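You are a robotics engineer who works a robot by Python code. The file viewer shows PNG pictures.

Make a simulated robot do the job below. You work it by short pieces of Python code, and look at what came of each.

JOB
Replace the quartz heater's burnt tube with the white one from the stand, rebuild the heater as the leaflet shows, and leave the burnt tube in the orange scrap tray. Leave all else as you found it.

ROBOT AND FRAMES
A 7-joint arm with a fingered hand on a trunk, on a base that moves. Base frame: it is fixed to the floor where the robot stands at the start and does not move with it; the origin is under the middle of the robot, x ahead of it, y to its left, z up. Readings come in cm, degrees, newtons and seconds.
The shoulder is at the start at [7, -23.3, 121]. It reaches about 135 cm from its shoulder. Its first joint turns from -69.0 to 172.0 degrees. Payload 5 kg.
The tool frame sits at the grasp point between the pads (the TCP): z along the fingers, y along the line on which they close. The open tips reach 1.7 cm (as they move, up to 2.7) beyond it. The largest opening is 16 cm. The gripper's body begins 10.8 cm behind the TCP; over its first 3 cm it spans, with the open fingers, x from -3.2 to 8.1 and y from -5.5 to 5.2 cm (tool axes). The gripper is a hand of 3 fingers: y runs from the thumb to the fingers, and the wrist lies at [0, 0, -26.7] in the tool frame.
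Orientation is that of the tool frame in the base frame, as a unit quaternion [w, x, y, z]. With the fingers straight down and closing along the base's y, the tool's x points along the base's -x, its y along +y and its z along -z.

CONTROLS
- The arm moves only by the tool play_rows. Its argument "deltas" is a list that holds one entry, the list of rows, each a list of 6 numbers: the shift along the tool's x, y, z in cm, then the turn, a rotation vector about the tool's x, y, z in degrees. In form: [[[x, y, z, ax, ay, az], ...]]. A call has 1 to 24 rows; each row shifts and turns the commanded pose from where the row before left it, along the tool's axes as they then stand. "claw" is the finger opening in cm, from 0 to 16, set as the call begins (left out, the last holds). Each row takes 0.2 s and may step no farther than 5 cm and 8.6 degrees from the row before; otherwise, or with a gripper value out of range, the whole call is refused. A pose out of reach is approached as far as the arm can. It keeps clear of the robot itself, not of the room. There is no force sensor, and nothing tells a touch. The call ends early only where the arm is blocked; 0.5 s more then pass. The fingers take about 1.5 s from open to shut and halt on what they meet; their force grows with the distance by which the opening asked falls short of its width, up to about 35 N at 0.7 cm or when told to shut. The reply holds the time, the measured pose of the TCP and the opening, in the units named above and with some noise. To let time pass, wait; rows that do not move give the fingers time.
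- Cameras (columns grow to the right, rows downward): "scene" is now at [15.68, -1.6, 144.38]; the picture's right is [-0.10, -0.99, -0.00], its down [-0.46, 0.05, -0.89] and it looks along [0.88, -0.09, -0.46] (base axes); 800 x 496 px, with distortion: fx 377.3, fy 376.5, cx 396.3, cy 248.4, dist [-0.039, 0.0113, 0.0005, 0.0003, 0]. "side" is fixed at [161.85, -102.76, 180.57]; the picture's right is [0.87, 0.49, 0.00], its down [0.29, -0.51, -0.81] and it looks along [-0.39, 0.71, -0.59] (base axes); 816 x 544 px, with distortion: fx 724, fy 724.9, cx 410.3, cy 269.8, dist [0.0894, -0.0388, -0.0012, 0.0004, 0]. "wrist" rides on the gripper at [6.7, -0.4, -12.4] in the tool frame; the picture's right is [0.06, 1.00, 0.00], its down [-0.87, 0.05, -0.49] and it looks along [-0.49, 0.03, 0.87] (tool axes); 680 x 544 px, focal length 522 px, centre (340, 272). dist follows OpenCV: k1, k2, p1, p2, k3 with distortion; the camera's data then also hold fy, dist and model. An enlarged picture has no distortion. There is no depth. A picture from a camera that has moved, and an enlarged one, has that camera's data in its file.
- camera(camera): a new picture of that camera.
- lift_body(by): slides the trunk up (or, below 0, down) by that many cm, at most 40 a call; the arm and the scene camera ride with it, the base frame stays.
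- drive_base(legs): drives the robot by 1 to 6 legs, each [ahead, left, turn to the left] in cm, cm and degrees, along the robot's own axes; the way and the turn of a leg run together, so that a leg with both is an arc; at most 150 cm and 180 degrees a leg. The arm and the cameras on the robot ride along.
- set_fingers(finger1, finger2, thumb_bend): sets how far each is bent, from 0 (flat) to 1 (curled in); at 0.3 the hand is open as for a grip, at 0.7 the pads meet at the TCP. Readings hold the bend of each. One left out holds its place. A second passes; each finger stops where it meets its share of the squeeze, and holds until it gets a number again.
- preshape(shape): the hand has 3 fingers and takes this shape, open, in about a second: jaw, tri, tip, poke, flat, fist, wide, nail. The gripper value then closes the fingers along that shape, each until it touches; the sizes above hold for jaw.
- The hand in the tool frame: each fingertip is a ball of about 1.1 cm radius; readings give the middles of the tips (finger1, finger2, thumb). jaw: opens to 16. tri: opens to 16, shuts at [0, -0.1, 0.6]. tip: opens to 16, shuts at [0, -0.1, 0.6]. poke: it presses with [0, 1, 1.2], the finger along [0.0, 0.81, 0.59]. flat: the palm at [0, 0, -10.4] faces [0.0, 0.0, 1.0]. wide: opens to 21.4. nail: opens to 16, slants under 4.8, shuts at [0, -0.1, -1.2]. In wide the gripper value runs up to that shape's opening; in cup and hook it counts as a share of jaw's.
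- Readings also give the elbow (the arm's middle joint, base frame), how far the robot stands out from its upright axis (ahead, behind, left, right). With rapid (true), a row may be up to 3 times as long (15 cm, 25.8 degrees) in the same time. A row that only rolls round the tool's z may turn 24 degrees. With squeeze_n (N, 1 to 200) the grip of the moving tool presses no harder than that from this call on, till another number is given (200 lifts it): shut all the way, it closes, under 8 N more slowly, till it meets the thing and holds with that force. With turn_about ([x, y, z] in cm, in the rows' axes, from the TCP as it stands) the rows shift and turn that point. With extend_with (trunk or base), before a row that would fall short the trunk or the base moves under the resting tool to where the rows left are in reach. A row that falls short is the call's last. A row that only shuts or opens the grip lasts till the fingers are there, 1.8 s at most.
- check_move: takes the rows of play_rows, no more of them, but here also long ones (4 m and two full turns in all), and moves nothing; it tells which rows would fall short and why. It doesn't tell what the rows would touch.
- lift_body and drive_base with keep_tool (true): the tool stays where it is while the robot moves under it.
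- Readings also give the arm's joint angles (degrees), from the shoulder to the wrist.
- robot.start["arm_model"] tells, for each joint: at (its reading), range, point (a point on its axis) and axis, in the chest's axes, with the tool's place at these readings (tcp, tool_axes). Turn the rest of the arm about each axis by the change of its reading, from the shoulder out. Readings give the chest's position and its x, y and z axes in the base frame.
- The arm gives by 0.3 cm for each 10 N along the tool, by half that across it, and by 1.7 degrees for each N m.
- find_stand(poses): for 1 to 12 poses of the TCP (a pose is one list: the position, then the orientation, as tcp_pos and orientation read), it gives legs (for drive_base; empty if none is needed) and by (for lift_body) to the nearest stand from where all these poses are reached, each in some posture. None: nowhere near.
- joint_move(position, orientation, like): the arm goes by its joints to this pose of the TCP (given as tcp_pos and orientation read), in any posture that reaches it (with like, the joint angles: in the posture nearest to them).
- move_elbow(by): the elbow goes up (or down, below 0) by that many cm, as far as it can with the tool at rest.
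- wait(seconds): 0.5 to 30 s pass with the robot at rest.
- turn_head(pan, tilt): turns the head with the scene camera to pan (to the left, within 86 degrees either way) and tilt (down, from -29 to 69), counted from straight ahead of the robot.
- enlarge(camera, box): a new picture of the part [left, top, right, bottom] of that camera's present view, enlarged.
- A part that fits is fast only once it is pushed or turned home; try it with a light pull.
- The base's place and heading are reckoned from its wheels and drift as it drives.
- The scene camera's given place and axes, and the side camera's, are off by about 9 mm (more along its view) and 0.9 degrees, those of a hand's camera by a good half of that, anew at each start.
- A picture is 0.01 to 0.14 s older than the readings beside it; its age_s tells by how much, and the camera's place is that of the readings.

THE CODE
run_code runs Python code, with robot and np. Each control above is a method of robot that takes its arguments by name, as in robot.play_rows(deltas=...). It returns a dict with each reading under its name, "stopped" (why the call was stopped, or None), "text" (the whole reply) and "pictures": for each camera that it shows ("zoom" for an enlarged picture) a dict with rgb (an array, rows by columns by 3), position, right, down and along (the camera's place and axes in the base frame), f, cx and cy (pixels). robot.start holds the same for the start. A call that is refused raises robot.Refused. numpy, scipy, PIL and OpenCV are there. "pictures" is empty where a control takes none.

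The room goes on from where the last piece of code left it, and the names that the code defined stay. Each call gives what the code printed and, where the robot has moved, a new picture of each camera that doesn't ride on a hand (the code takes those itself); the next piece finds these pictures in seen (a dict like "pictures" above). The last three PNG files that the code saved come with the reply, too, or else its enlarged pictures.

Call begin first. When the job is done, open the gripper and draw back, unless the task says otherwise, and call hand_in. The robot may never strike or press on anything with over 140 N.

Request:
begin()

```text
The code runs in /workdir/runs/start0.
time: 0.0
tcp_pos: [64.11, -26.6, 125.94]
orientation: [-0.001, 0.001, 1.0, 0.001]
finger_gap: 16.02
shape: jaw
bend: [0.3, 0.3, 0.3]
fingertips: [[1.58, 8.95, 0.73], [-1.48, 9.11, 0.67], [-0.03, -9.2, 0.48]]
joint angles: [-21.3, 146.8, 42.2, 110.7, -71.7, 48.8, 61.4]
elbow: [27.36, -52.04, 165.27]
trunk travel left (down, up): [-60.0, 34.0]
robot x, y, heading: [-0.01, 0.06, 0.0]
stands out: [70.7, 28.0, 28.0, 62.3]
chest position: [0.49, -0.5, 120.89]
chest axes: [[1.0, 0.0, -0.0032], [0.0, 1.0, 0.0038], [0.0032, -0.0038, 1.0]]
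head pan, tilt: [-5.9, 27.4]
at 0 s; pictures: scene, side
```

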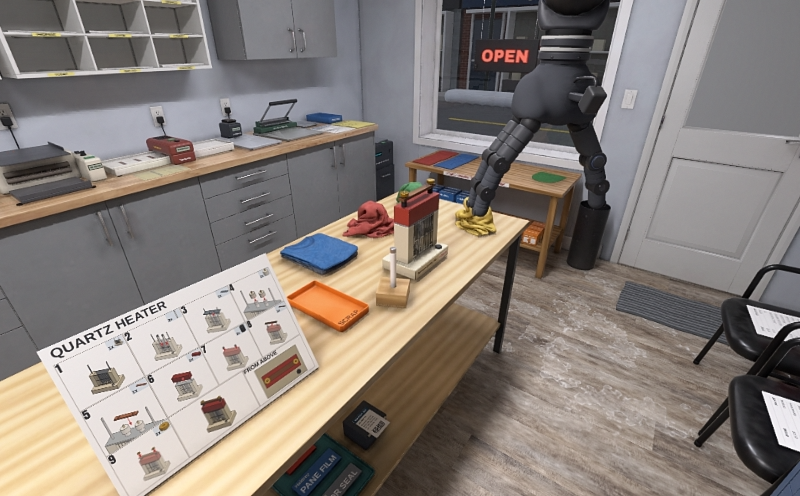

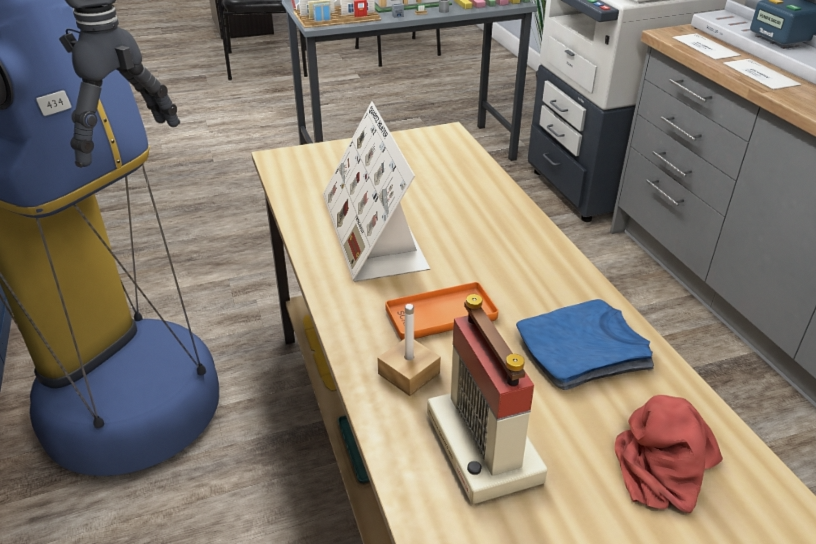

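```python
from PIL import Image
import json
print(robot.start.keys())
print(robot.start['arm_model'])
r=robot.enlarge(camera='scene', box=[30,245,330,496])
Image.fromarray(r['pictures']['zoom']['rgb']).save('a.png')
print(r['text'])
r=robot.enlarge(camera='side', box=[360,270,580,520])
Image.fromarray(r['pictures']['zoom']['rgb']).save('b.png')
r=robot.enlarge(camera='scene', box=[350,170,480,320])
Image.fromarray(r['pictures']['zoom']['rgb']).save('c.png')
```

```text
dict_keys(['stopped', 'text', 'time', 'tcp_pos', 'orientation', 'finger_gap', 'shape', 'bend', 'fingertips', 'joint angles', 'elbow', 'trunk travel left (down, up)', 'robot x, y, heading', 'stands out', 'chest position', 'chest axes', 'head pan, tilt', 'pictures', 'arm_model'])
{'at': [-21.31, 146.83, 42.16, 110.73, -71.65, 48.83, 61.42], 'range': [[-66.0, 170.0], [-23.0, 147.0], [-147.0, 147.0], [2.0, 144.0], [-84.0, 84.0], [-115.0, 115.0], [-172.0, 172.0]], 'point': [[6.61, -14.06, 0.13], [6.61, -22.85, 0.16], [11.69, -32.02, 13.35], [26.65, -51.29, 44.41], [56.97, -21.99, 38.42], [63.23, -25.43, 32.28], [63.26, -25.47, 26.78]], 'axis': [[0.0, -1.0, 0.0038], [-0.9328, 0.0014, 0.3603], [0.3016, -0.5441, 0.7829], [-0.48, 0.6228, 0.6178], [0.5737, -0.3099, 0.7582], [0.4788, 0.8779, -0.0035], [0.0055, -0.007, -1.0]], 'slides': [False, False, False, False, False, False, False], 'tcp': [63.37, -25.62, 5.6], 'tool_axes': [[-1.0, 0.0005, -0.0055], [0.0006, 1.0, -0.007], [0.0055, -0.007, -1.0]]}
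1.92 times; it has an f, cx and cy of its own
at 0 s; pictures: a.png, b.png, c.png
```

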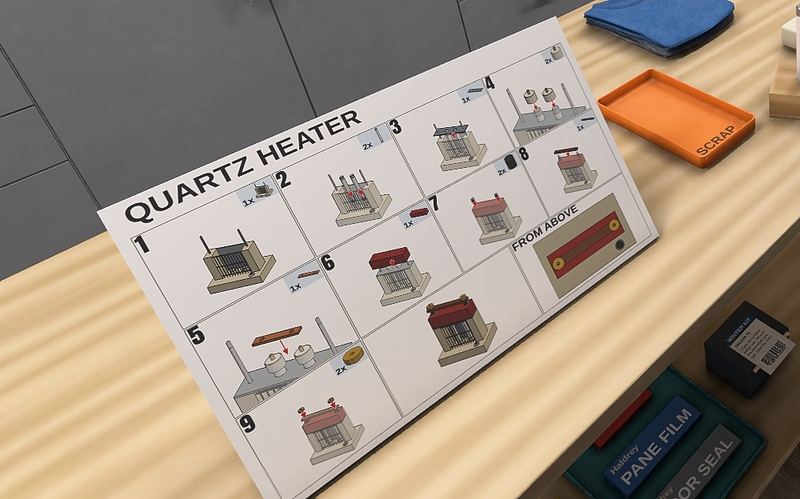

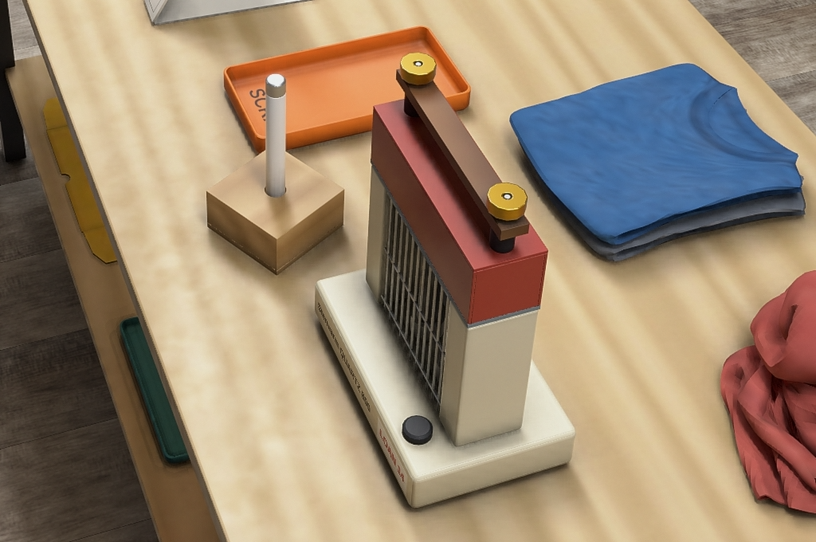

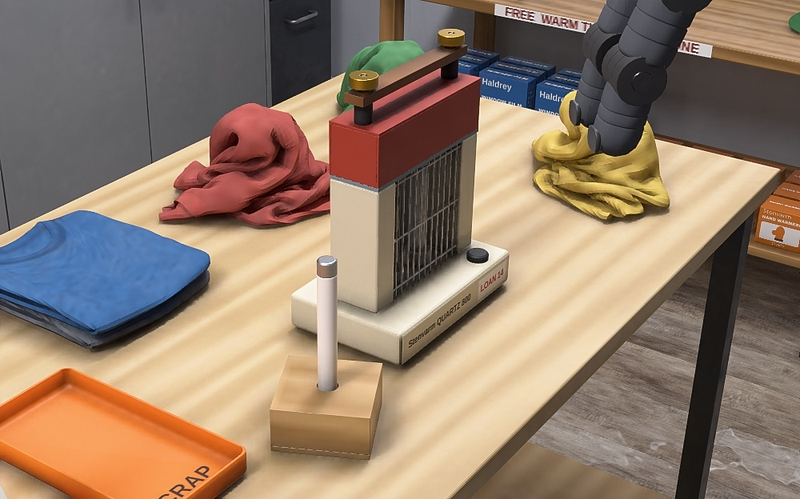

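```python
def zoom(cam,box,name):
    r=robot.enlarge(camera=cam, box=box)
    p=r['pictures']['zoom']
    Image.fromarray(p['rgb']).save(name)
    return p
zoom('scene',[50,305,190,420],'a.png')
zoom('scene',[170,265,310,370],'b.png')
zoom('scene',[70,385,210,496],'c.png')
```

```text
at 0 s; pictures: a.png, b.png, c.png
```

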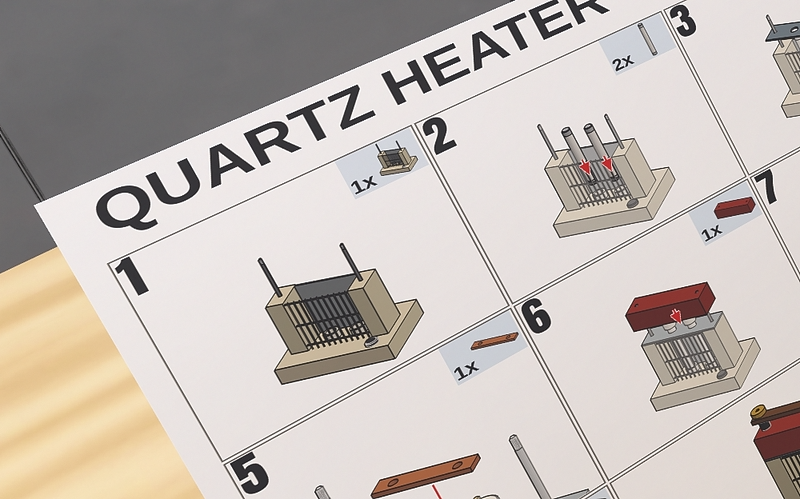

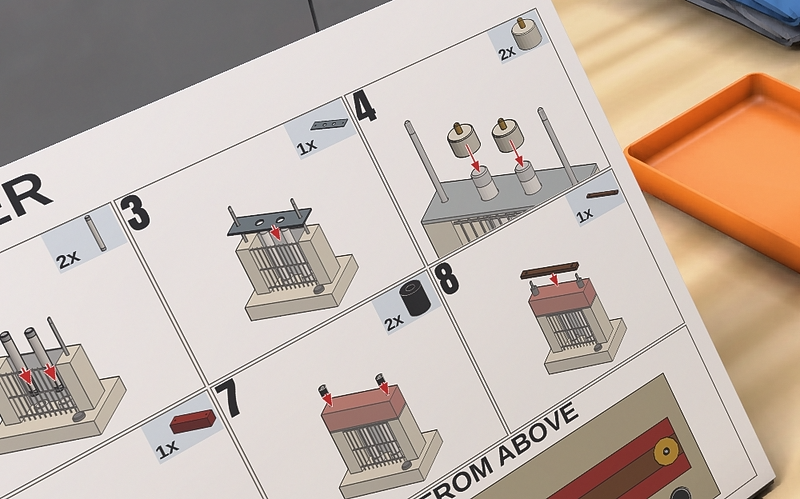

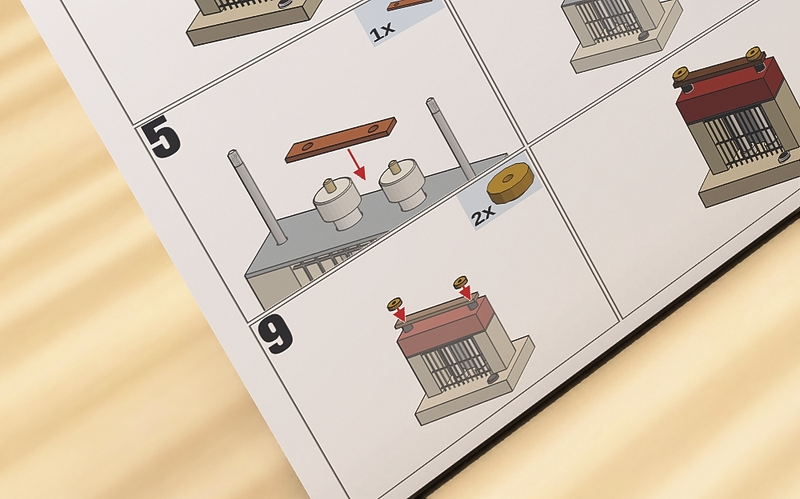

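```python
import cv2
from scipy.spatial.transform import Rotation as Rot
zoom('scene',[190,335,320,440],'a.png')
pz1=zoom('side',[420,280,560,420],'b.png')
pz2=zoom('scene',[375,170,465,290],'c.png')
for k,p in robot.start['pictures'].items():
    print(k,{a:b for a,b in p.items() if a!='rgb'})
print({a:b for a,b in pz1.items() if a!='rgb'})
print({a:b for a,b in pz2.items() if a!='rgb'})
```

```text
scene {'position': array([ 15.68,  -1.6 , 144.38]), 'right': array([-0.102 , -0.9948, -0.0035]), 'down': array([-0.461 ,  0.0504, -0.886 ]), 'along': array([ 0.8815, -0.0887, -0.4637]), 'f': 377.3, 'cx': 396.3, 'cy': 248.4, 'fy': 376.5, 'dist': array([-0.039 ,  0.0113,  0.0005,  0.0003,  0.    ]), 'model': 'radial', 'age_s': 0.109}
wrist {'position': array([ 57.69, -26.9 , 138.33]), 'right': array([-0.0618,  0.9981, -0.    ]), 'down': array([0.8689, 0.0538, 0.492 ]), 'along': array([ 0.4911,  0.0304, -0.8706]), 'f': 522.0, 'cx': 340.0, 'cy': 272.0, 'age_s': 0.102}
side {'position': array([ 161.85, -102.76,  180.57]), 'right': array([0.8737, 0.4865, 0.    ]), 'down': array([ 0.2862, -0.5139, -0.8087]), 'along': array([-0.3934,  0.7065, -0.5882]), 'f': 724.0, 'cx': 410.3, 'cy': 269.8, 'fy': 724.9, 'dist': array([ 0.0894, -0.0388, -0.0012,  0.0004,  0.    ]), 'model': 'radial', 'age_s': 0.131}
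{'position': array([ 161.85, -102.76,  180.57]), 'right': array([0.8737, 0.4865, 0.    ]), 'down': array([ 0.2862, -0.5139, -0.8087]), 'along': array([-0.3934,  0.7065, -0.5882]), 'f': 2815.0, 'cx': 99.2, 'cy': -39.6, 'age_s': 0.131}
{'position': array([ 15.68,  -1.6 , 144.38]), 'right': array([-0.102 , -0.9948, -0.0035]), 'down': array([-0.461 ,  0.0504, -0.886 ]), 'along': array([ 0.8815, -0.0887, -0.4637]), 'f': 1562.2, 'cx': 301.6, 'cy': 326.2, 'age_s': 0.109}
at 0 s; pictures: a.png, b.png, c.png
```

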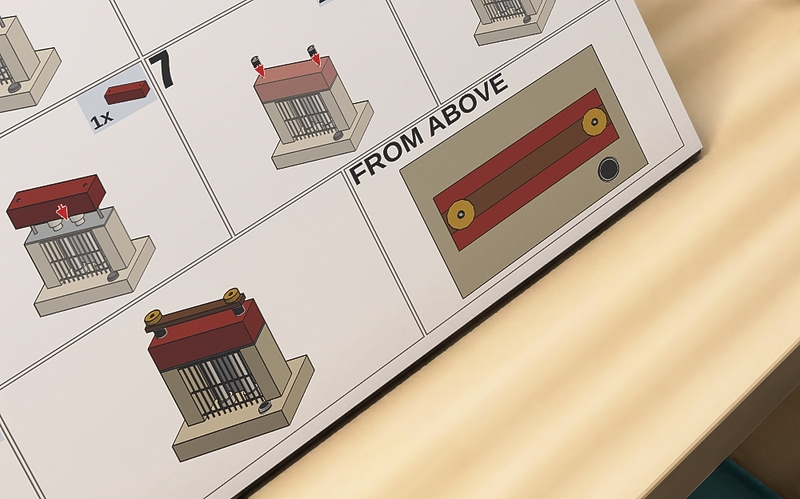

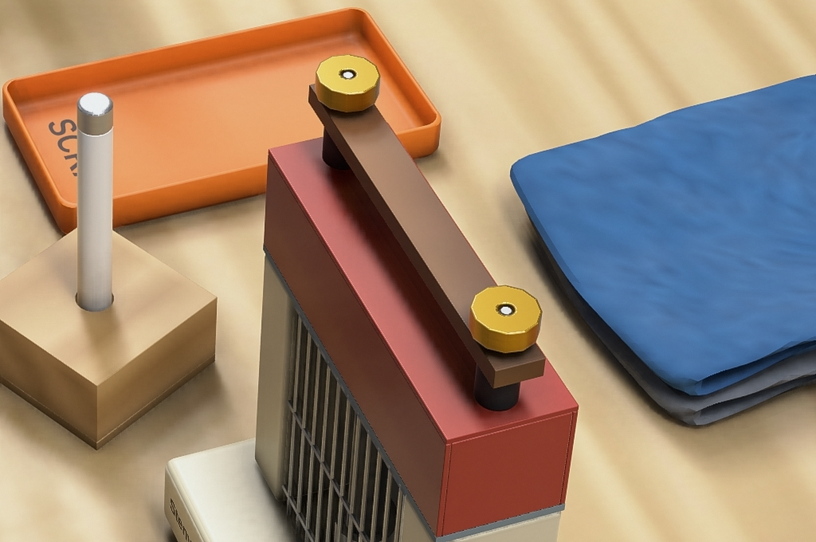

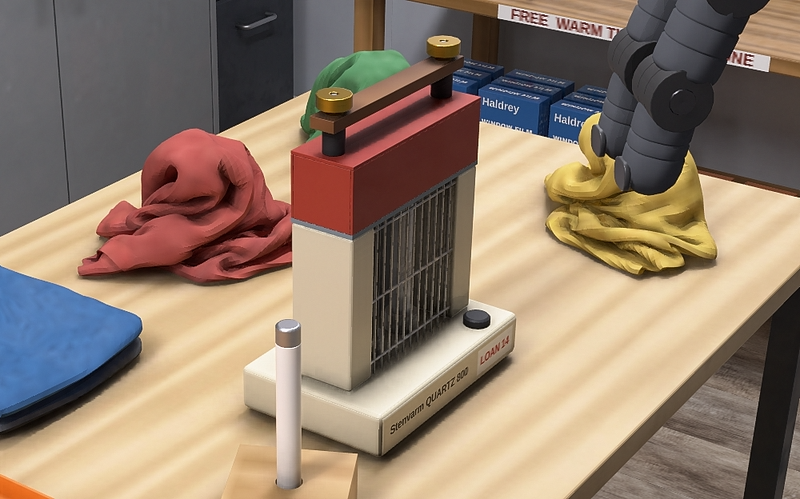

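```python
def ray(p,u,v):
    f=p['f']; fy=p.get('fy',f)
    if 'dist' in p:
        K=np.array([[f,0,p['cx']],[0,fy,p['cy']],[0,0,1.]])
        xy=cv2.undistortPoints(np.array([[[u,v]]],float),K,np.array(p['dist'],float))[0,0]
    else:
        xy=np.array([(u-p['cx'])/f,(v-p['cy'])/fy])
    d=xy[0]*np.array(p['right'])+xy[1]*np.array(p['down'])+np.array(p['along'])
    return np.array(p['position'],float), d/np.linalg.norm(d)
def proj(p,X):
    X=np.atleast_2d(np.array(X,float))-p['position']
    c=np.stack([X@p['right'],X@p['down'],X@p['along']],1)
    f=p['f']; fy=p.get('fy',f)
    K=np.array([[f,0,p['cx']],[0,fy,p['cy']],[0,0,1.]])
    uv,_=cv2.projectPoints(c,np.zeros(3),np.zeros(3),K,np.array(p.get('dist',np.zeros(5)),float))
    return uv[:,0,:].squeeze()
def tri(*obs):
    A=np.zeros((3,3));b=np.zeros(3);rs=[]
    for p,u,v in obs:
        o,d=ray(p,u,v);M=np.eye(3)-np.outer(d,d);A+=M;b+=M@o;rs.append((o,M))
    X=np.linalg.solve(A,b)
    return X,[round(float(np.linalg.norm(M@(X-o))),2) for o,M in rs]
def onz(p,u,v,z):
    o,d=ray(p,u,v);return o+d*(z-o[2])/d[2]
np.set_printoptions(precision=2,suppress=True)
print('nutA',tri((pz1,348,74),(pz2,334,94)))
print('nutB',tri((pz1,506,310),(pz2,444,40)))
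print('tube',tri((pz1,95,102),(pz2,288,325)))
print('cover corner front A',tri((pz1,270,150),(pz2,353,167)))
print('cover corner front B',tri((pz1,447,441),(pz2,479,96)))
S=robot.start['pictures']['scene'];D=robot.start['pictures']['side']
print('tray corner',tri((S,369,307),(D,398,336)))
print('stand corner',tri((S,375,303),(D,412,371)))
print('leaflet corner',tri((S,319,368),(D,353,279)))
print('leaflet top',tri((S,266,254),(D,414,176)),tri((S,37,351),(D,371,101)))
```

```text
nutA (array([125.24, -15.13, 105.97]), [0.04, 0.04])
nutB (array([136.82, -25.55, 106.11]), [0.09, 0.09])
tube (array([110.04, -10.15,  94.9 ]), [0.01, 0.01])
cover corner front A (array([122.25, -16.21, 101.32]), [0.04, 0.04])
cover corner front B (array([136.1 , -28.58, 101.44]), [0.16, 0.16])
tray corner (array([103.51,  -2.81,  79.44]), [0.35, 0.35])
stand corner (array([109.4 ,  -5.65,  75.56]), [1.5, 1.5])
leaflet corner (array([83.17, 10.37, 77.95]), [0.22, 0.22])
leaflet top (array([ 94.04,  20.6 , 103.5 ]), [0.09, 0.09]) (array([ 64.74,  50.29, 103.69]), [0.09, 0.09])
at 0 s; pictures: none, as the robot has not moved
```

```python
for uv in [(252,153),(460,123),(385,530),(816,495)]: print('side',uv,onz(D,*uv,77))
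for uv in [(530,220),(270,478),(0,380),(400,196)]: print('scene',uv,onz(S,*uv,77))
for uv in [(697,362),(697,443),(498,352),(580,268)]: print('floor',uv,onz(S,*uv,0))
for uv in [(722,305),(730,385),(800,480),(760,440)]: print('seat',uv,onz(S,*uv,46))
r=robot.turn_head(pan=-50,tilt=45)
Image.fromarray(r['pictures']['scene']['rgb']).save('a.png') if 'scene' in r['pictures'] else print(r['text'])
P1=r['pictures'].get('scene')
```

```text
side (252, 153) [19.86 51.42 77.  ]
side (460, 123) [ 66.52 102.65  77.  ]
side (385, 530) [123.78 -42.81  77.  ]
side (816, 495) [182.87  -1.28  77.  ]
scene (530, 220) [164.79 -77.28  77.  ]
scene (270, 478) [57.68 17.13 77.  ]
scene (0, 380) [87.11 85.67 77.  ]
scene (400, 196) [202.73 -22.48  77.  ]
floor (697, 362) [ 143.79 -174.13    0.  ]
floor (697, 443) [ 101.07 -136.62    0.  ]
floor (498, 352) [163.47 -71.64   0.  ]
floor (580, 268) [ 243.4  -163.65    0.  ]
seat (722, 305) [ 133.28 -158.28   46.  ]
seat (730, 385) [  91.93 -121.79   46.  ]
seat (800, 480) [  61.16 -112.02   46.  ]
seat (760, 440) [  72.56 -112.56   46.  ]
time: 1.5
tcp_pos: [64.1, -26.64, 125.95]
orientation: [-0.001, 0.001, 1.0, 0.002]
finger_gap: 16.02
shape: jaw
bend: [0.3, 0.3, 0.3]
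fingertips: [[1.58, 8.95, 0.73], [-1.48, 9.11, 0.67], [-0.03, -9.2, 0.48]]
joint angles: [-21.3, 146.8, 42.1, 110.7, -71.7, 48.9, 61.3]
elbow: [27.36, -52.04, 165.27]
trunk travel left (down, up): [-60.0, 34.0]
robot x, y, heading: [-0.01, 0.06, 0.0]
stands out: [70.7, 28.0, 28.0, 62.3]
chest position: [0.49, -0.5, 120.89]
chest axes: [[1.0, 0.0, -0.0032], [0.0, 1.0, 0.0039], [0.0032, -0.0039, 1.0]]
head pan, tilt: [-49.9, 44.9]
at 2 s; pictures: scene, side
```

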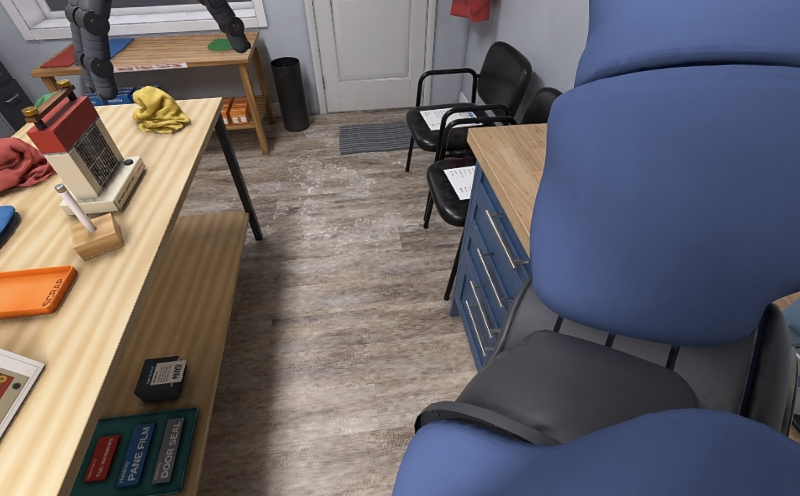

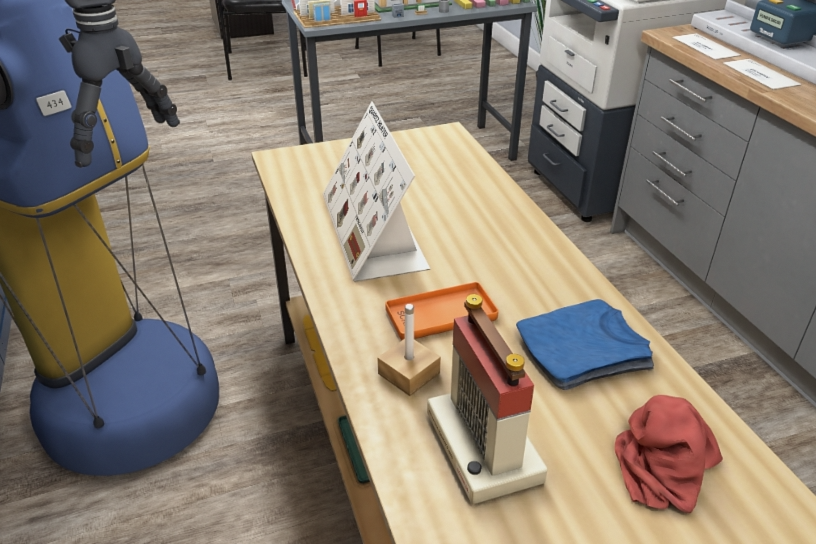

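```python
P1=seen['scene']
U=np.array([0.741,-0.672,0]);N=np.array([0.672,0.741,0])
def un(X): return np.array([X@U,X@N,X[2]])
for uv in [(452,315),(478,372),(445,298),(260,239)]: print('floor',uv,onz(P1,*uv,0),un(onz(P1,*uv,0)))
for z in (75,85,90,95):
  print(z,[un(onz(P1,*uv,z)) for uv in [(468,130),(530,255)]])
for uv in [(222,98),(170,240),(90,420)]: print('edge',uv,un(onz(P1,*uv,77)))
r=robot.turn_head(pan=-86,tilt=55)
r=robot.camera(camera='wrist');Image.fromarray(r['pictures']['wrist']['rgb']).save('w.png')
```

```text
floor (452, 315) [ 55.23 -98.54   0.  ] [107.14 -35.9    0.  ]
floor (478, 372) [ 31.72 -82.43   0.  ] [ 78.9  -39.77   0.  ]
floor (445, 298) [  63.14 -104.37    0.  ] [116.92 -34.91   0.  ]
floor (260, 239) [163.01 -72.5    0.  ] [169.51  55.82   0.  ]
75 [array([135.32, -40.7 ,  75.  ]), array([ 72.02, -38.89,  75.  ])]
85 [array([116.95, -34.26,  85.  ]), array([ 63.18, -32.73,  85.  ])]
90 [array([107.77, -31.04,  90.  ]), array([ 58.77, -29.64,  90.  ])]
95 [array([ 98.58, -27.82,  95.  ]), array([ 54.35, -26.56,  95.  ])]
edge (222, 98) [172.04  52.35  77.  ]
edge (170, 240) [87.19 49.02 77.  ]
edge (90, 420) [43.16 50.18 77.  ]
at 3 s; pictures: scene, side, w.png
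```

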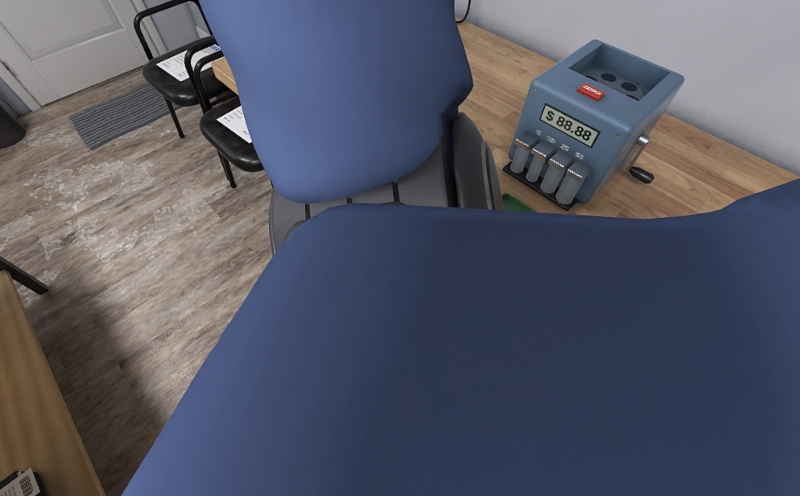

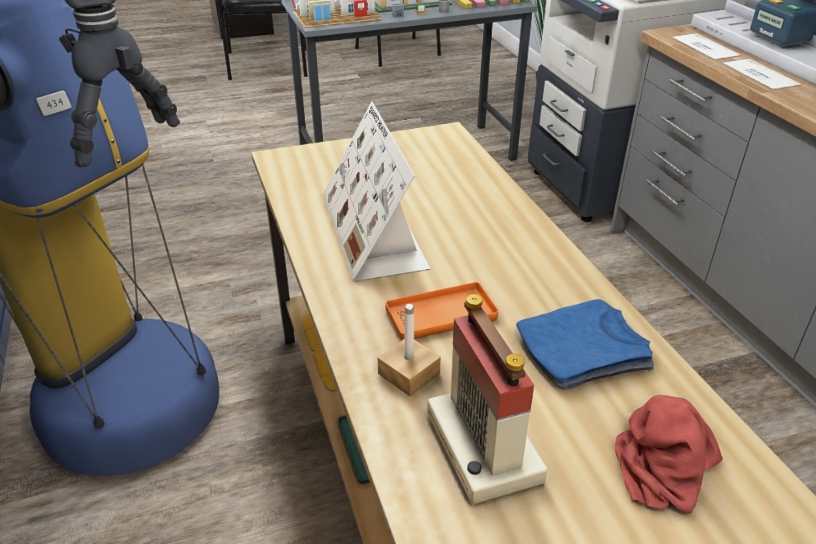

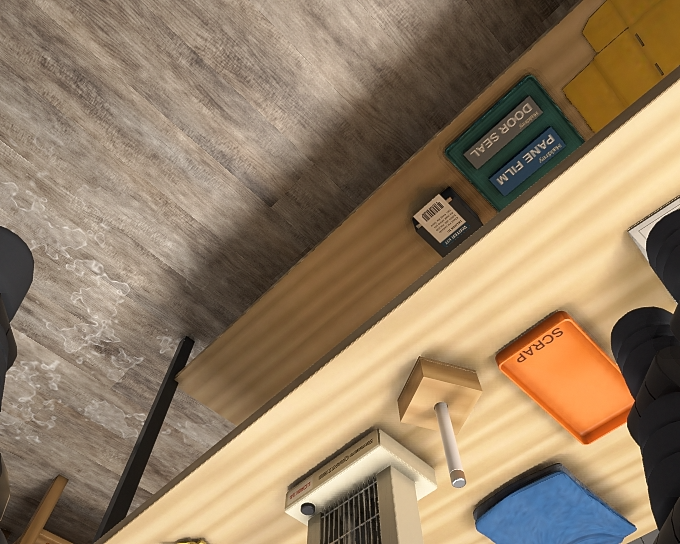

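```python
robot.turn_head(pan=-20,tilt=45)
a=11*N; b=97*U
r=robot.drive_base(legs=[[a[0],a[1],0],[b[0],b[1],0]])
print(r['text'])
```

```text
time: 10.6
tcp_pos: [144.19, -83.85, 126.06]
orientation: [-0.001, -0.002, 1.0, 0.001]
finger_gap: 16.03
shape: jaw
bend: [0.3, 0.3, 0.3]
fingertips: [[1.52, 9.01, 0.55], [-1.51, 8.94, 0.62], [-0.03, -9.2, 0.48]]
joint angles: [-21.2, 146.8, 42.2, 110.8, -71.7, 48.9, 61.4]
elbow: [107.41, -109.23, 165.12]
trunk travel left (down, up): [-60.0, 34.0]
robot x, y, heading: [79.98, -57.95, 0.5]
stands out: [70.6, 28.0, 28.0, 62.3]
chest position: [80.41, -58.26, 120.89]
chest axes: [[1.0, 0.006, -0.0028], [-0.006, 1.0, 0.0036], [0.0028, -0.0036, 1.0]]
head pan, tilt: [-20.0, 45.0]
at 11 s; pictures: scene, side
```

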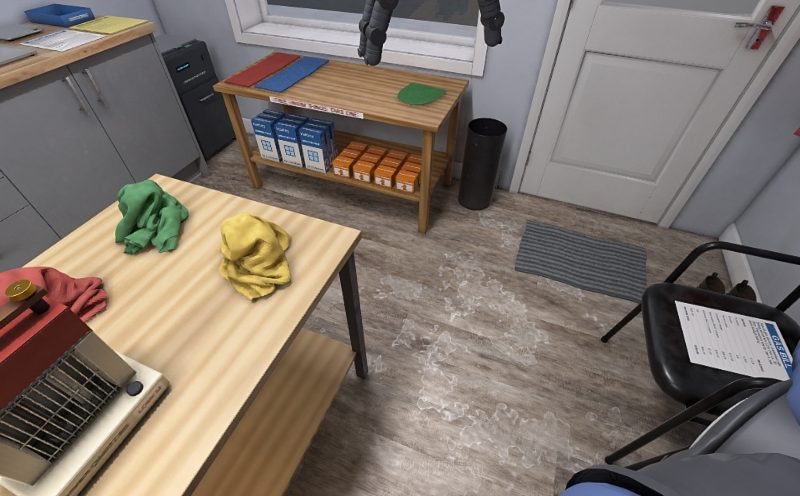

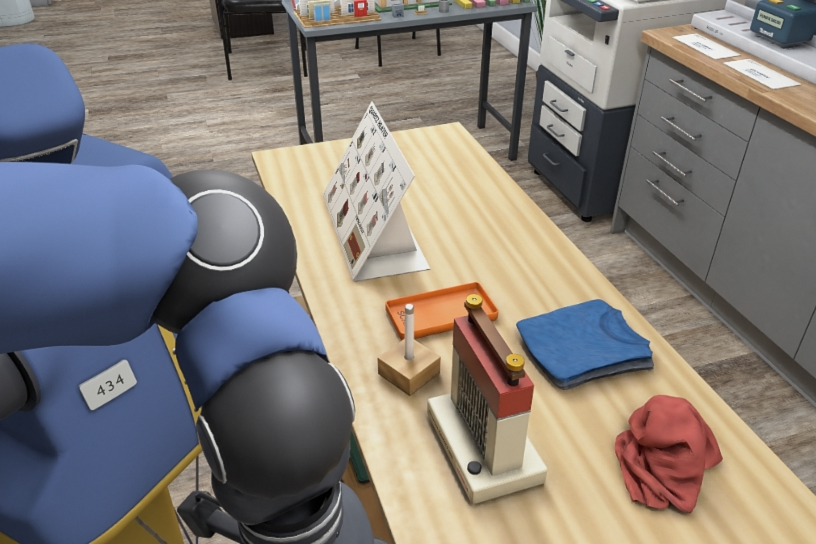

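```python
r=robot.drive_base(legs=[[0,0,47.3]])
print(r['text'])
r=robot.turn_head(pan=-15,tilt=48)
r=robot.camera(camera='wrist');Image.fromarray(r['pictures']['wrist']['rgb']).save('w.png')
```

```text
time: 13.2
tcp_pos: [143.26, -29.26, 125.86]
orientation: [-0.002, -0.397, 0.918, 0.0]
finger_gap: 16.03
shape: jaw
bend: [0.3, 0.3, 0.3]
fingertips: [[1.52, 9.01, 0.55], [-1.51, 8.94, 0.62], [-0.03, -9.2, 0.48]]
joint angles: [-21.2, 146.8, 42.1, 110.7, -71.7, 48.9, 61.3]
elbow: [136.19, -73.7, 164.84]
trunk travel left (down, up): [-60.0, 34.0]
robot x, y, heading: [79.9, -57.66, 46.8]
stands out: [70.6, 28.0, 28.0, 62.4]
chest position: [80.68, -57.75, 120.91]
chest axes: [[0.6835, 0.7299, -0.003], [-0.7299, 0.6835, 0.0041], [0.005, -0.0006, 1.0]]
head pan, tilt: [-20.0, 45.0]
at 14 s; pictures: scene, side, w.png
```

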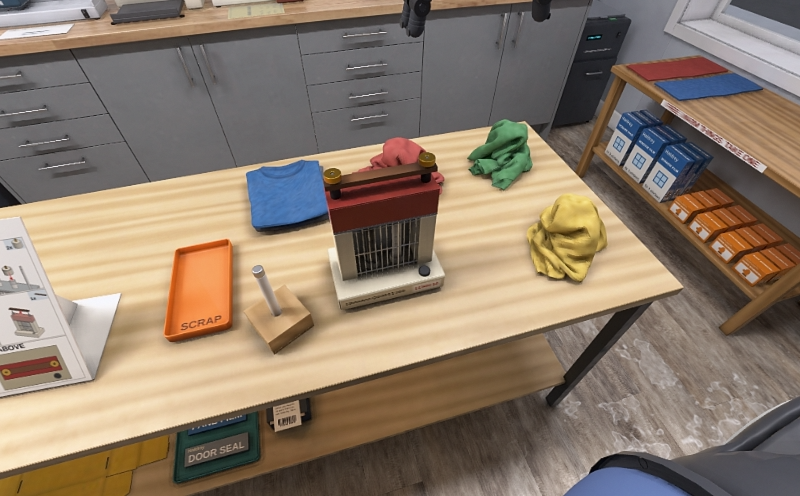

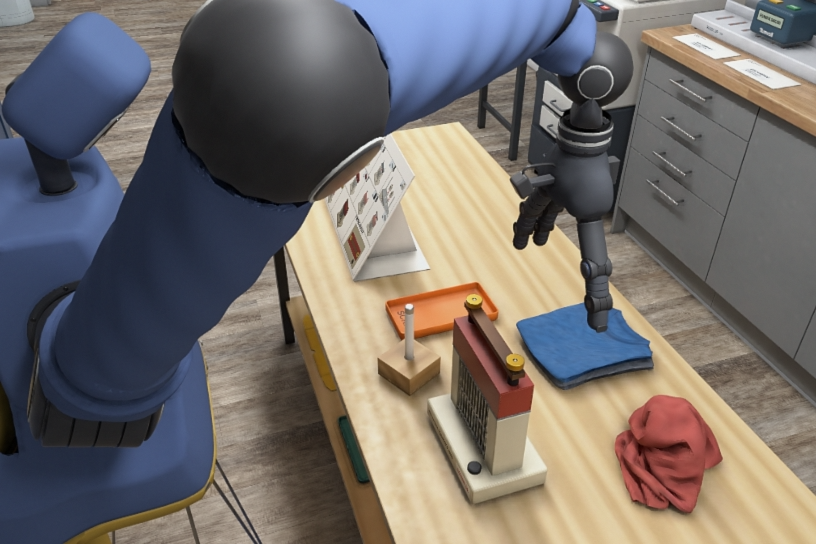

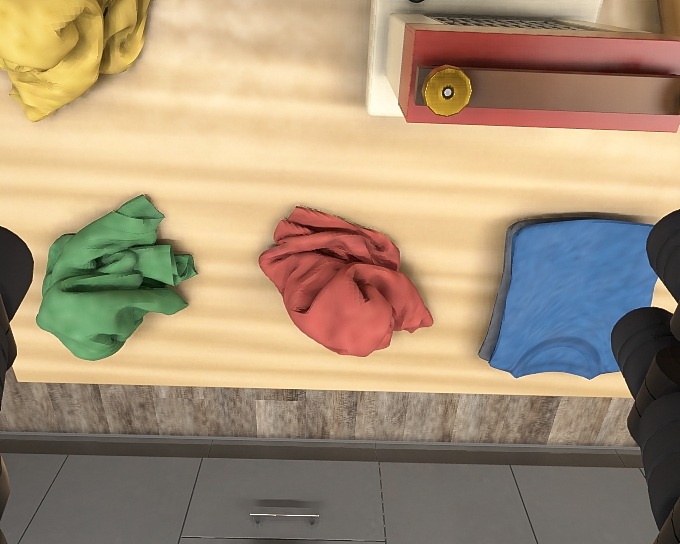

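```python
def q2R(q): return Rot.from_quat([q[1],q[2],q[3],q[0]]).as_matrix()
def R2q(R):
    q=Rot.from_matrix(R).as_quat(); return [q[3],q[0],q[1],q[2]]
def state():
    return robot.wait(seconds=0.5)
def pose(r): return np.array(r['tcp_pos'],float), q2R(r['orientation'])
def mkrows(p0,R0,p1,R1,step=4.0,astep=7.0):
    rv=Rot.from_matrix(R0.T@R1).as_rotvec()
    n=int(max(1,np.ceil(np.linalg.norm(p1-p0)/step-1e-9),np.ceil(np.degrees(np.linalg.norm(rv))/astep-1e-9)))
    rows=[];R=R0.copy();dR=Rot.from_rotvec(rv/n).as_matrix()
    for i in range(n):
        rows.append([float(x) for x in list(R.T@((p1-p0)/n))+list(np.degrees(rv/n))]);R=R@dR
    return rows
def Rdown(yaw):
    # yaw 0: tool y along +N, tool x along -U
    y=Rot.from_euler('z',yaw,degrees=True).apply(N/np.linalg.norm(N));z=np.array([0,0,-1.])
    return np.stack([np.cross(y,z),y,z],1)
def W(u,n,z): return u*U+n*N+np.array([0,0,z])
U=U/np.linalg.norm(U);N=N/np.linalg.norm(N)
r=state();p0,R0=pose(r);print(un(p0))
for yaw in (0,180):
  for t in [(110,73,115),(135,62,80),(73,75,85)]:
    rows=mkrows(p0,R0,W(*t),Rdown(yaw),10,15)
    c=robot.check_move(deltas=[rows]);print(yaw,t,c['text'])
print(c.keys())
```

```text
[125.79  74.6  125.83]
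0 (110, 73, 115) every row is in reach
fingertips at the last pose, as now bent (base frame): [[135.3, -12.0, 114.6], [137.6, -14.0, 114.6], [124.2, -26.5, 114.7]]
0 (135, 62, 80) every row is in reach
fingertips at the last pose, as now bent (base frame): [[146.6, -36.9, 79.6], [148.8, -38.9, 79.6], [135.5, -51.4, 79.7]]
0 (73, 75, 85) would fall short: row 3, 4, 5, 6, 7 (row 3: joint 2, 5 at its end (1 is at the shoulder); short by 8.5 cm and 11.0 degrees; another posture of the arm reaches the last pose; with extend_with the robot looks for a place from which the rows are in reach)
fingertips at the last pose, as now bent (base frame): [[109.3, 14.3, 84.5], [111.6, 12.3, 84.5], [98.2, -0.2, 84.6]]
180 (110, 73, 115) every row is in reach
fingertips at the last pose, as now bent (base frame): [[125.5, -27.4, 114.6], [123.3, -25.4, 114.6], [136.6, -12.9, 114.7]]
180 (135, 62, 80) every row is in reach
fingertips at the last pose, as now bent (base frame): [[136.7, -52.3, 79.6], [134.5, -50.3, 79.6], [147.8, -37.8, 79.7]]
180 (73, 75, 85) would fall short: row 3, 4, 5, 6, 7 (row 3: joint 2, 5 at its end (1 is at the shoulder); short by 8.5 cm and 12.0 degrees; another posture of the arm reaches the last pose; with extend_with the robot looks for a place from which the rows are in reach)
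fingertips at the last pose, as now bent (base frame): [[99.5, -1.0, 84.5], [97.3, 1.0, 84.5], [110.6, 13.5, 84.7]]
dict_keys(['stopped', 'text', 'would fall short', 'fingertips at the last pose, as now bent (base frame)', 'pictures'])
at 15 s; pictures: scene, side
```

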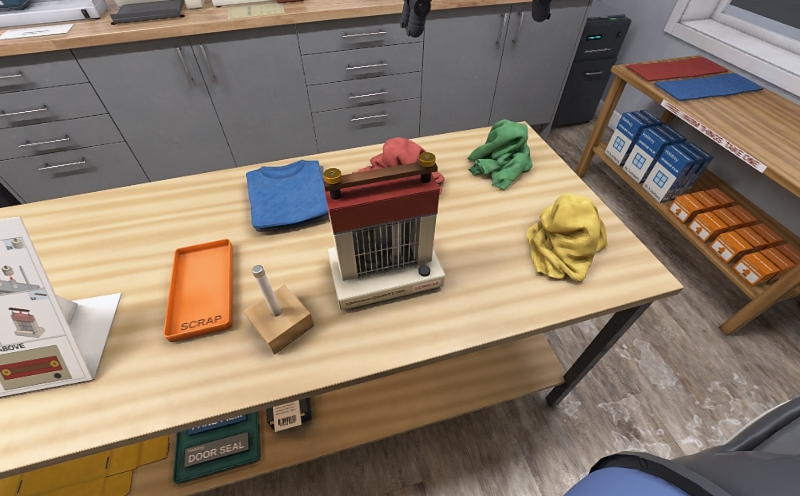

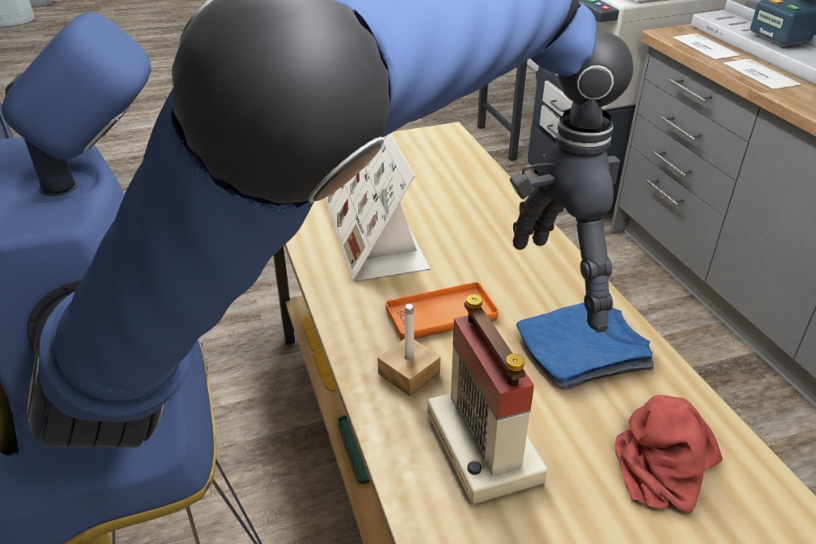

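```python
AM=robot.start['arm_model']
at=np.array(AM['at']);rng=np.array(AM['range']);pts=np.array(AM['point']);axs=np.array(AM['axis']);axs/=np.linalg.norm(axs,axis=1)[:,None]
def fk(q):
    R=np.eye(3);t=np.zeros(3);P=[]
    for i in range(7):
        P.append(R@pts[i]+t)
        Ri=Rot.from_rotvec(axs[i]*np.radians(q[i]-at[i])).as_matrix()
        t=t+R@(pts[i]-Ri@pts[i]);R=R@Ri
    return R@np.array(AM['tcp'])+t, R@np.array(AM['tool_axes']).T, P
from scipy.optimize import least_squares
r=state()
CP=np.array(r['chest position']);CA=np.array(r['chest axes']).T
def ik(p,R,dz,q0,w=0.02):
    pc=CA.T@(p-CP-np.array([0,0,dz]));Rc=CA.T@R
    mid=rng.mean(1);half=(rng[:,1]-rng[:,0])/2
    def f(q):
        a,b,_=fk(q)
        return np.r_[a-pc,50*Rot.from_matrix(b.T@Rc).as_rotvec(),w*10*((q-mid)/half)**3]
    s=least_squares(f,np.clip(q0,rng[:,0]+1,rng[:,1]-1),bounds=(rng[:,0],rng[:,1]))
    a,b,P=fk(s.x)
    return s.x,np.linalg.norm(s.fun[:6]),un(CA@P[3]+CP+np.array([0,0,dz]))
q0=np.array(r['joint angles'])
for dz in (0,15,30):
  for t in [(110,73,120),(110,73,100),(135,60,78),(73,75,82),(88,66,92)]:
    q,e,el=ik(W(*t),Rdown(0),dz,q0)
    print(dz,t,q.round(0),round(e,2),el.round(0))
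```

```text
0 (110, 73, 120) [-45. 147.  75. 115. -84.  38. 168.] 0.65 [150.  53. 155.]
0 (110, 73, 100) [-66. 145.  79. 120. -83.  19. 172.] 1.85 [152.  61. 140.]
0 (135, 60, 78) [-50. 129.  23. 136. -50.  -5. 158.] 0.0 [165.  47. 142.]
0 (73, 75, 82) [-66. 147.  63. 123. -50.   9. 172.] 33.0 [150.  63. 139.]
0 (88, 66, 92) [-66. 147.  71. 124. -65.  16. 172.] 19.93 [150.  62. 140.]
15 (110, 73, 120) [-62. 145.  80. 120. -84.  23. 172.] 1.29 [151.  60. 158.]
15 (110, 73, 100) [-66. 147.  58. 121. -63.   9. 172.] 3.19 [150.  63. 154.]
15 (135, 60, 78) [-66. 140.  14. 128. -30. -15. 155.] 0.01 [157.  59. 150.]
15 (73, 75, 82) [-66. 147.  52. 126. -40.   2. 172.] 37.98 [150.  63. 154.]
15 (88, 66, 92) [-66. 147.  54. 128. -48.   4. 172.] 22.65 [150.  63. 154.]
30 (110, 73, 120) [-66. 146.  65. 121. -70.  12. 172.] 2.78 [150.  62. 169.]
30 (110, 73, 100) [-66. 147.  42. 124. -46.  -1. 171.] 9.03 [151.  63. 168.]
30 (135, 60, 78) [-66. 147.   1. 124. -12. -12. 151.] 12.64 [153.  62. 167.]
30 (73, 75, 82) [-66. 147.  43. 127. -33.  -3. 172.] 45.38 [151.  63. 168.]
30 (88, 66, 92) [-66. 147.  42. 131. -37.  -5. 172.] 28.38 [151.  63. 168.]
at 15 s; pictures: scene, side
```

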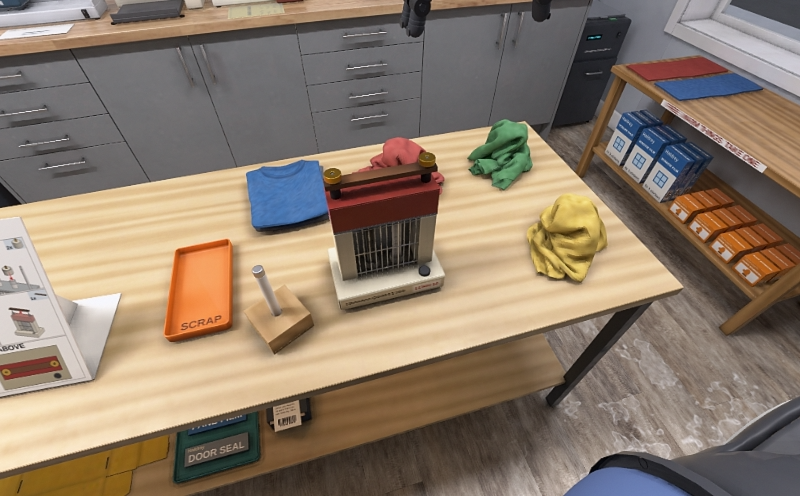

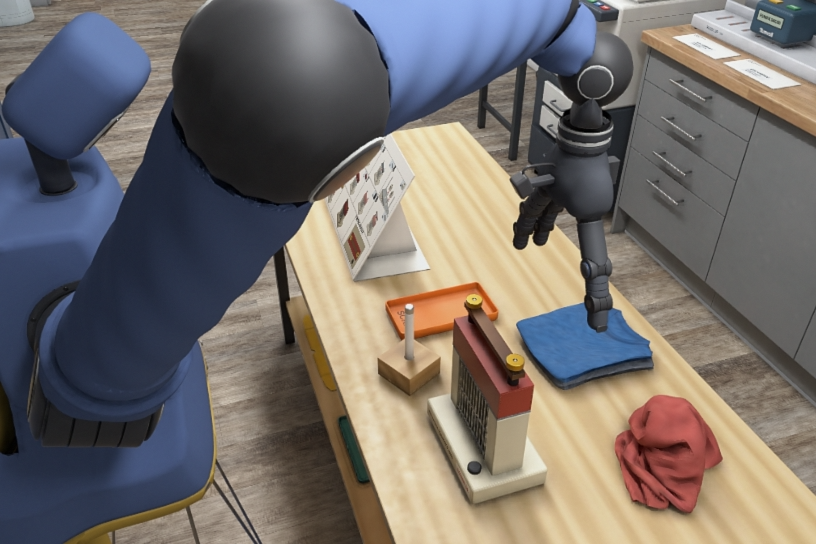

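```python
rs=np.random.RandomState(0)
mid=rng.mean(1);half=(rng[:,1]-rng[:,0])/2
for dz in (0,20):
  sols=[]
  for k in range(25):
    q,e,el=ik(W(110,73,105),Rdown(0),dz,rs.uniform(rng[:,0],rng[:,1]))
    if e<0.05 and not any(np.abs(q-s).max()<8 for s in sols):
        sols.append(q);print(dz,q.round(0),el.round(0),np.abs((q-mid)/half).max().round(2))
  for s in sols:
    print('branch',s.round(0))
    for t in [(110,73,125),(135,60,78),(73,75,82),(88,66,92)]:
        q,e,el=ik(W(*t),Rdown(0),dz,s);print('   ',t,q.round(0),round(e,2),el.round(0))
```

```text
at 15 s; pictures: none, as the robot has not moved
```

```python
for dz in (0,20):
  sols=[]
  for k in range(25):
    q,e,el=ik(W(110,73,105),Rdown(0),dz,rs.uniform(rng[:,0],rng[:,1]))
    if e<1 and not any(np.abs(q-s).max()<8 for s in sols):
        sols.append(q);print(dz,q.round(0),round(e,2),el.round(0),np.abs((q-mid)/half).max().round(2))
print(fk(r['joint angles'])[0],CA.T@(np.array(r['tcp_pos'])-CP))
for i in range(1,7): print(np.linalg.norm(pts[i]-pts[i-1]))
```

```text
[ 63.35 -25.69   5.6 ] [ 63.6  -26.15   5.22]
8.790051194390168
16.84848361129274
39.49503892895916
42.58723400269146
9.419171938127045
5.500227268031749
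at 15 s; pictures: none, as the robot has not moved
```

```python
for k in range(20):
    q,e,el=ik(W(110,73,105),Rdown(0),0,rs.uniform(rng[:,0],rng[:,1]))
    print(q.round(0),round(e,2),el.round(0))
print(rng)
```

```text
[ 152.   13. -147.  125.  -31.   32. -172.] 2.39 [133.  46. 168.]
[ -2. -23. -15. 130.  84. -64. -90.] 50.07 [99. 20. 70.]
[ 118.   35. -100.  120.  -84.   23.  172.] 1.29 [151.  60. 143.]
[152. -23. 147. 132.  47.  24. 172.] 18.33 [102.  46. 166.]
[  13.   -3.  -12.  129.   -0. -115.   12.] 33.73 [118.  34.  67.]
[  88.   -8.   24.    2.  -80. -115.   87.] 43.29 [116.  74. 123.]
[-62. 145.  80. 120. -84.  23. 172.] 1.29 [151.  60. 143.]
[ 118.   35. -100.  120.  -84.   23.  172.] 1.29 [151.  60. 143.]
[ -2. -23. -15. 130.  84. -64. -90.] 50.07 [99. 20. 70.]
[-62. 145.  80. 120. -84.  23. 172.] 1.29 [151.  60. 143.]
[  13.   -3.  -12.  129.   -0. -115.   12.] 33.73 [118.  34.  67.]
[122. -23. 147.  63. -84. 115.  80.] 36.6 [102.  64. 146.]
[  13.   -3.  -12.  129.   -0. -115.   12.] 33.73 [118.  34.  67.]
[  58.   43.  -94.  144.   84. -115.   14.] 34.8 [157.  54.  97.]
[ 118.   35. -100.  120.  -84.   23.  172.] 1.29 [151.  60. 143.]
[ 128.    9. -147.   70.   84.  115.  -69.] 31.17 [129.  63. 153.]
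[-62. 145.  80. 120. -84.  23. 172.] 1.29 [151.  60. 143.]
[ 118.   35. -100.  120.  -84.   23.  172.] 1.29 [151.  60. 143.]
[ -66.  147.  147.    2.   39. -115.  -78.] 83.88 [151.  60. 143.]
[-62. 145.  80. 120. -84.  23. 172.] 1.29 [151.  60. 143.]
[[ -66.  170.]
 [ -23.  147.]
 [-147.  147.]
 [   2.  144.]
 [ -84.   84.]
 [-115.  115.]
 [-172.  172.]]
at 15 s; pictures: none, as the robot has not moved
```

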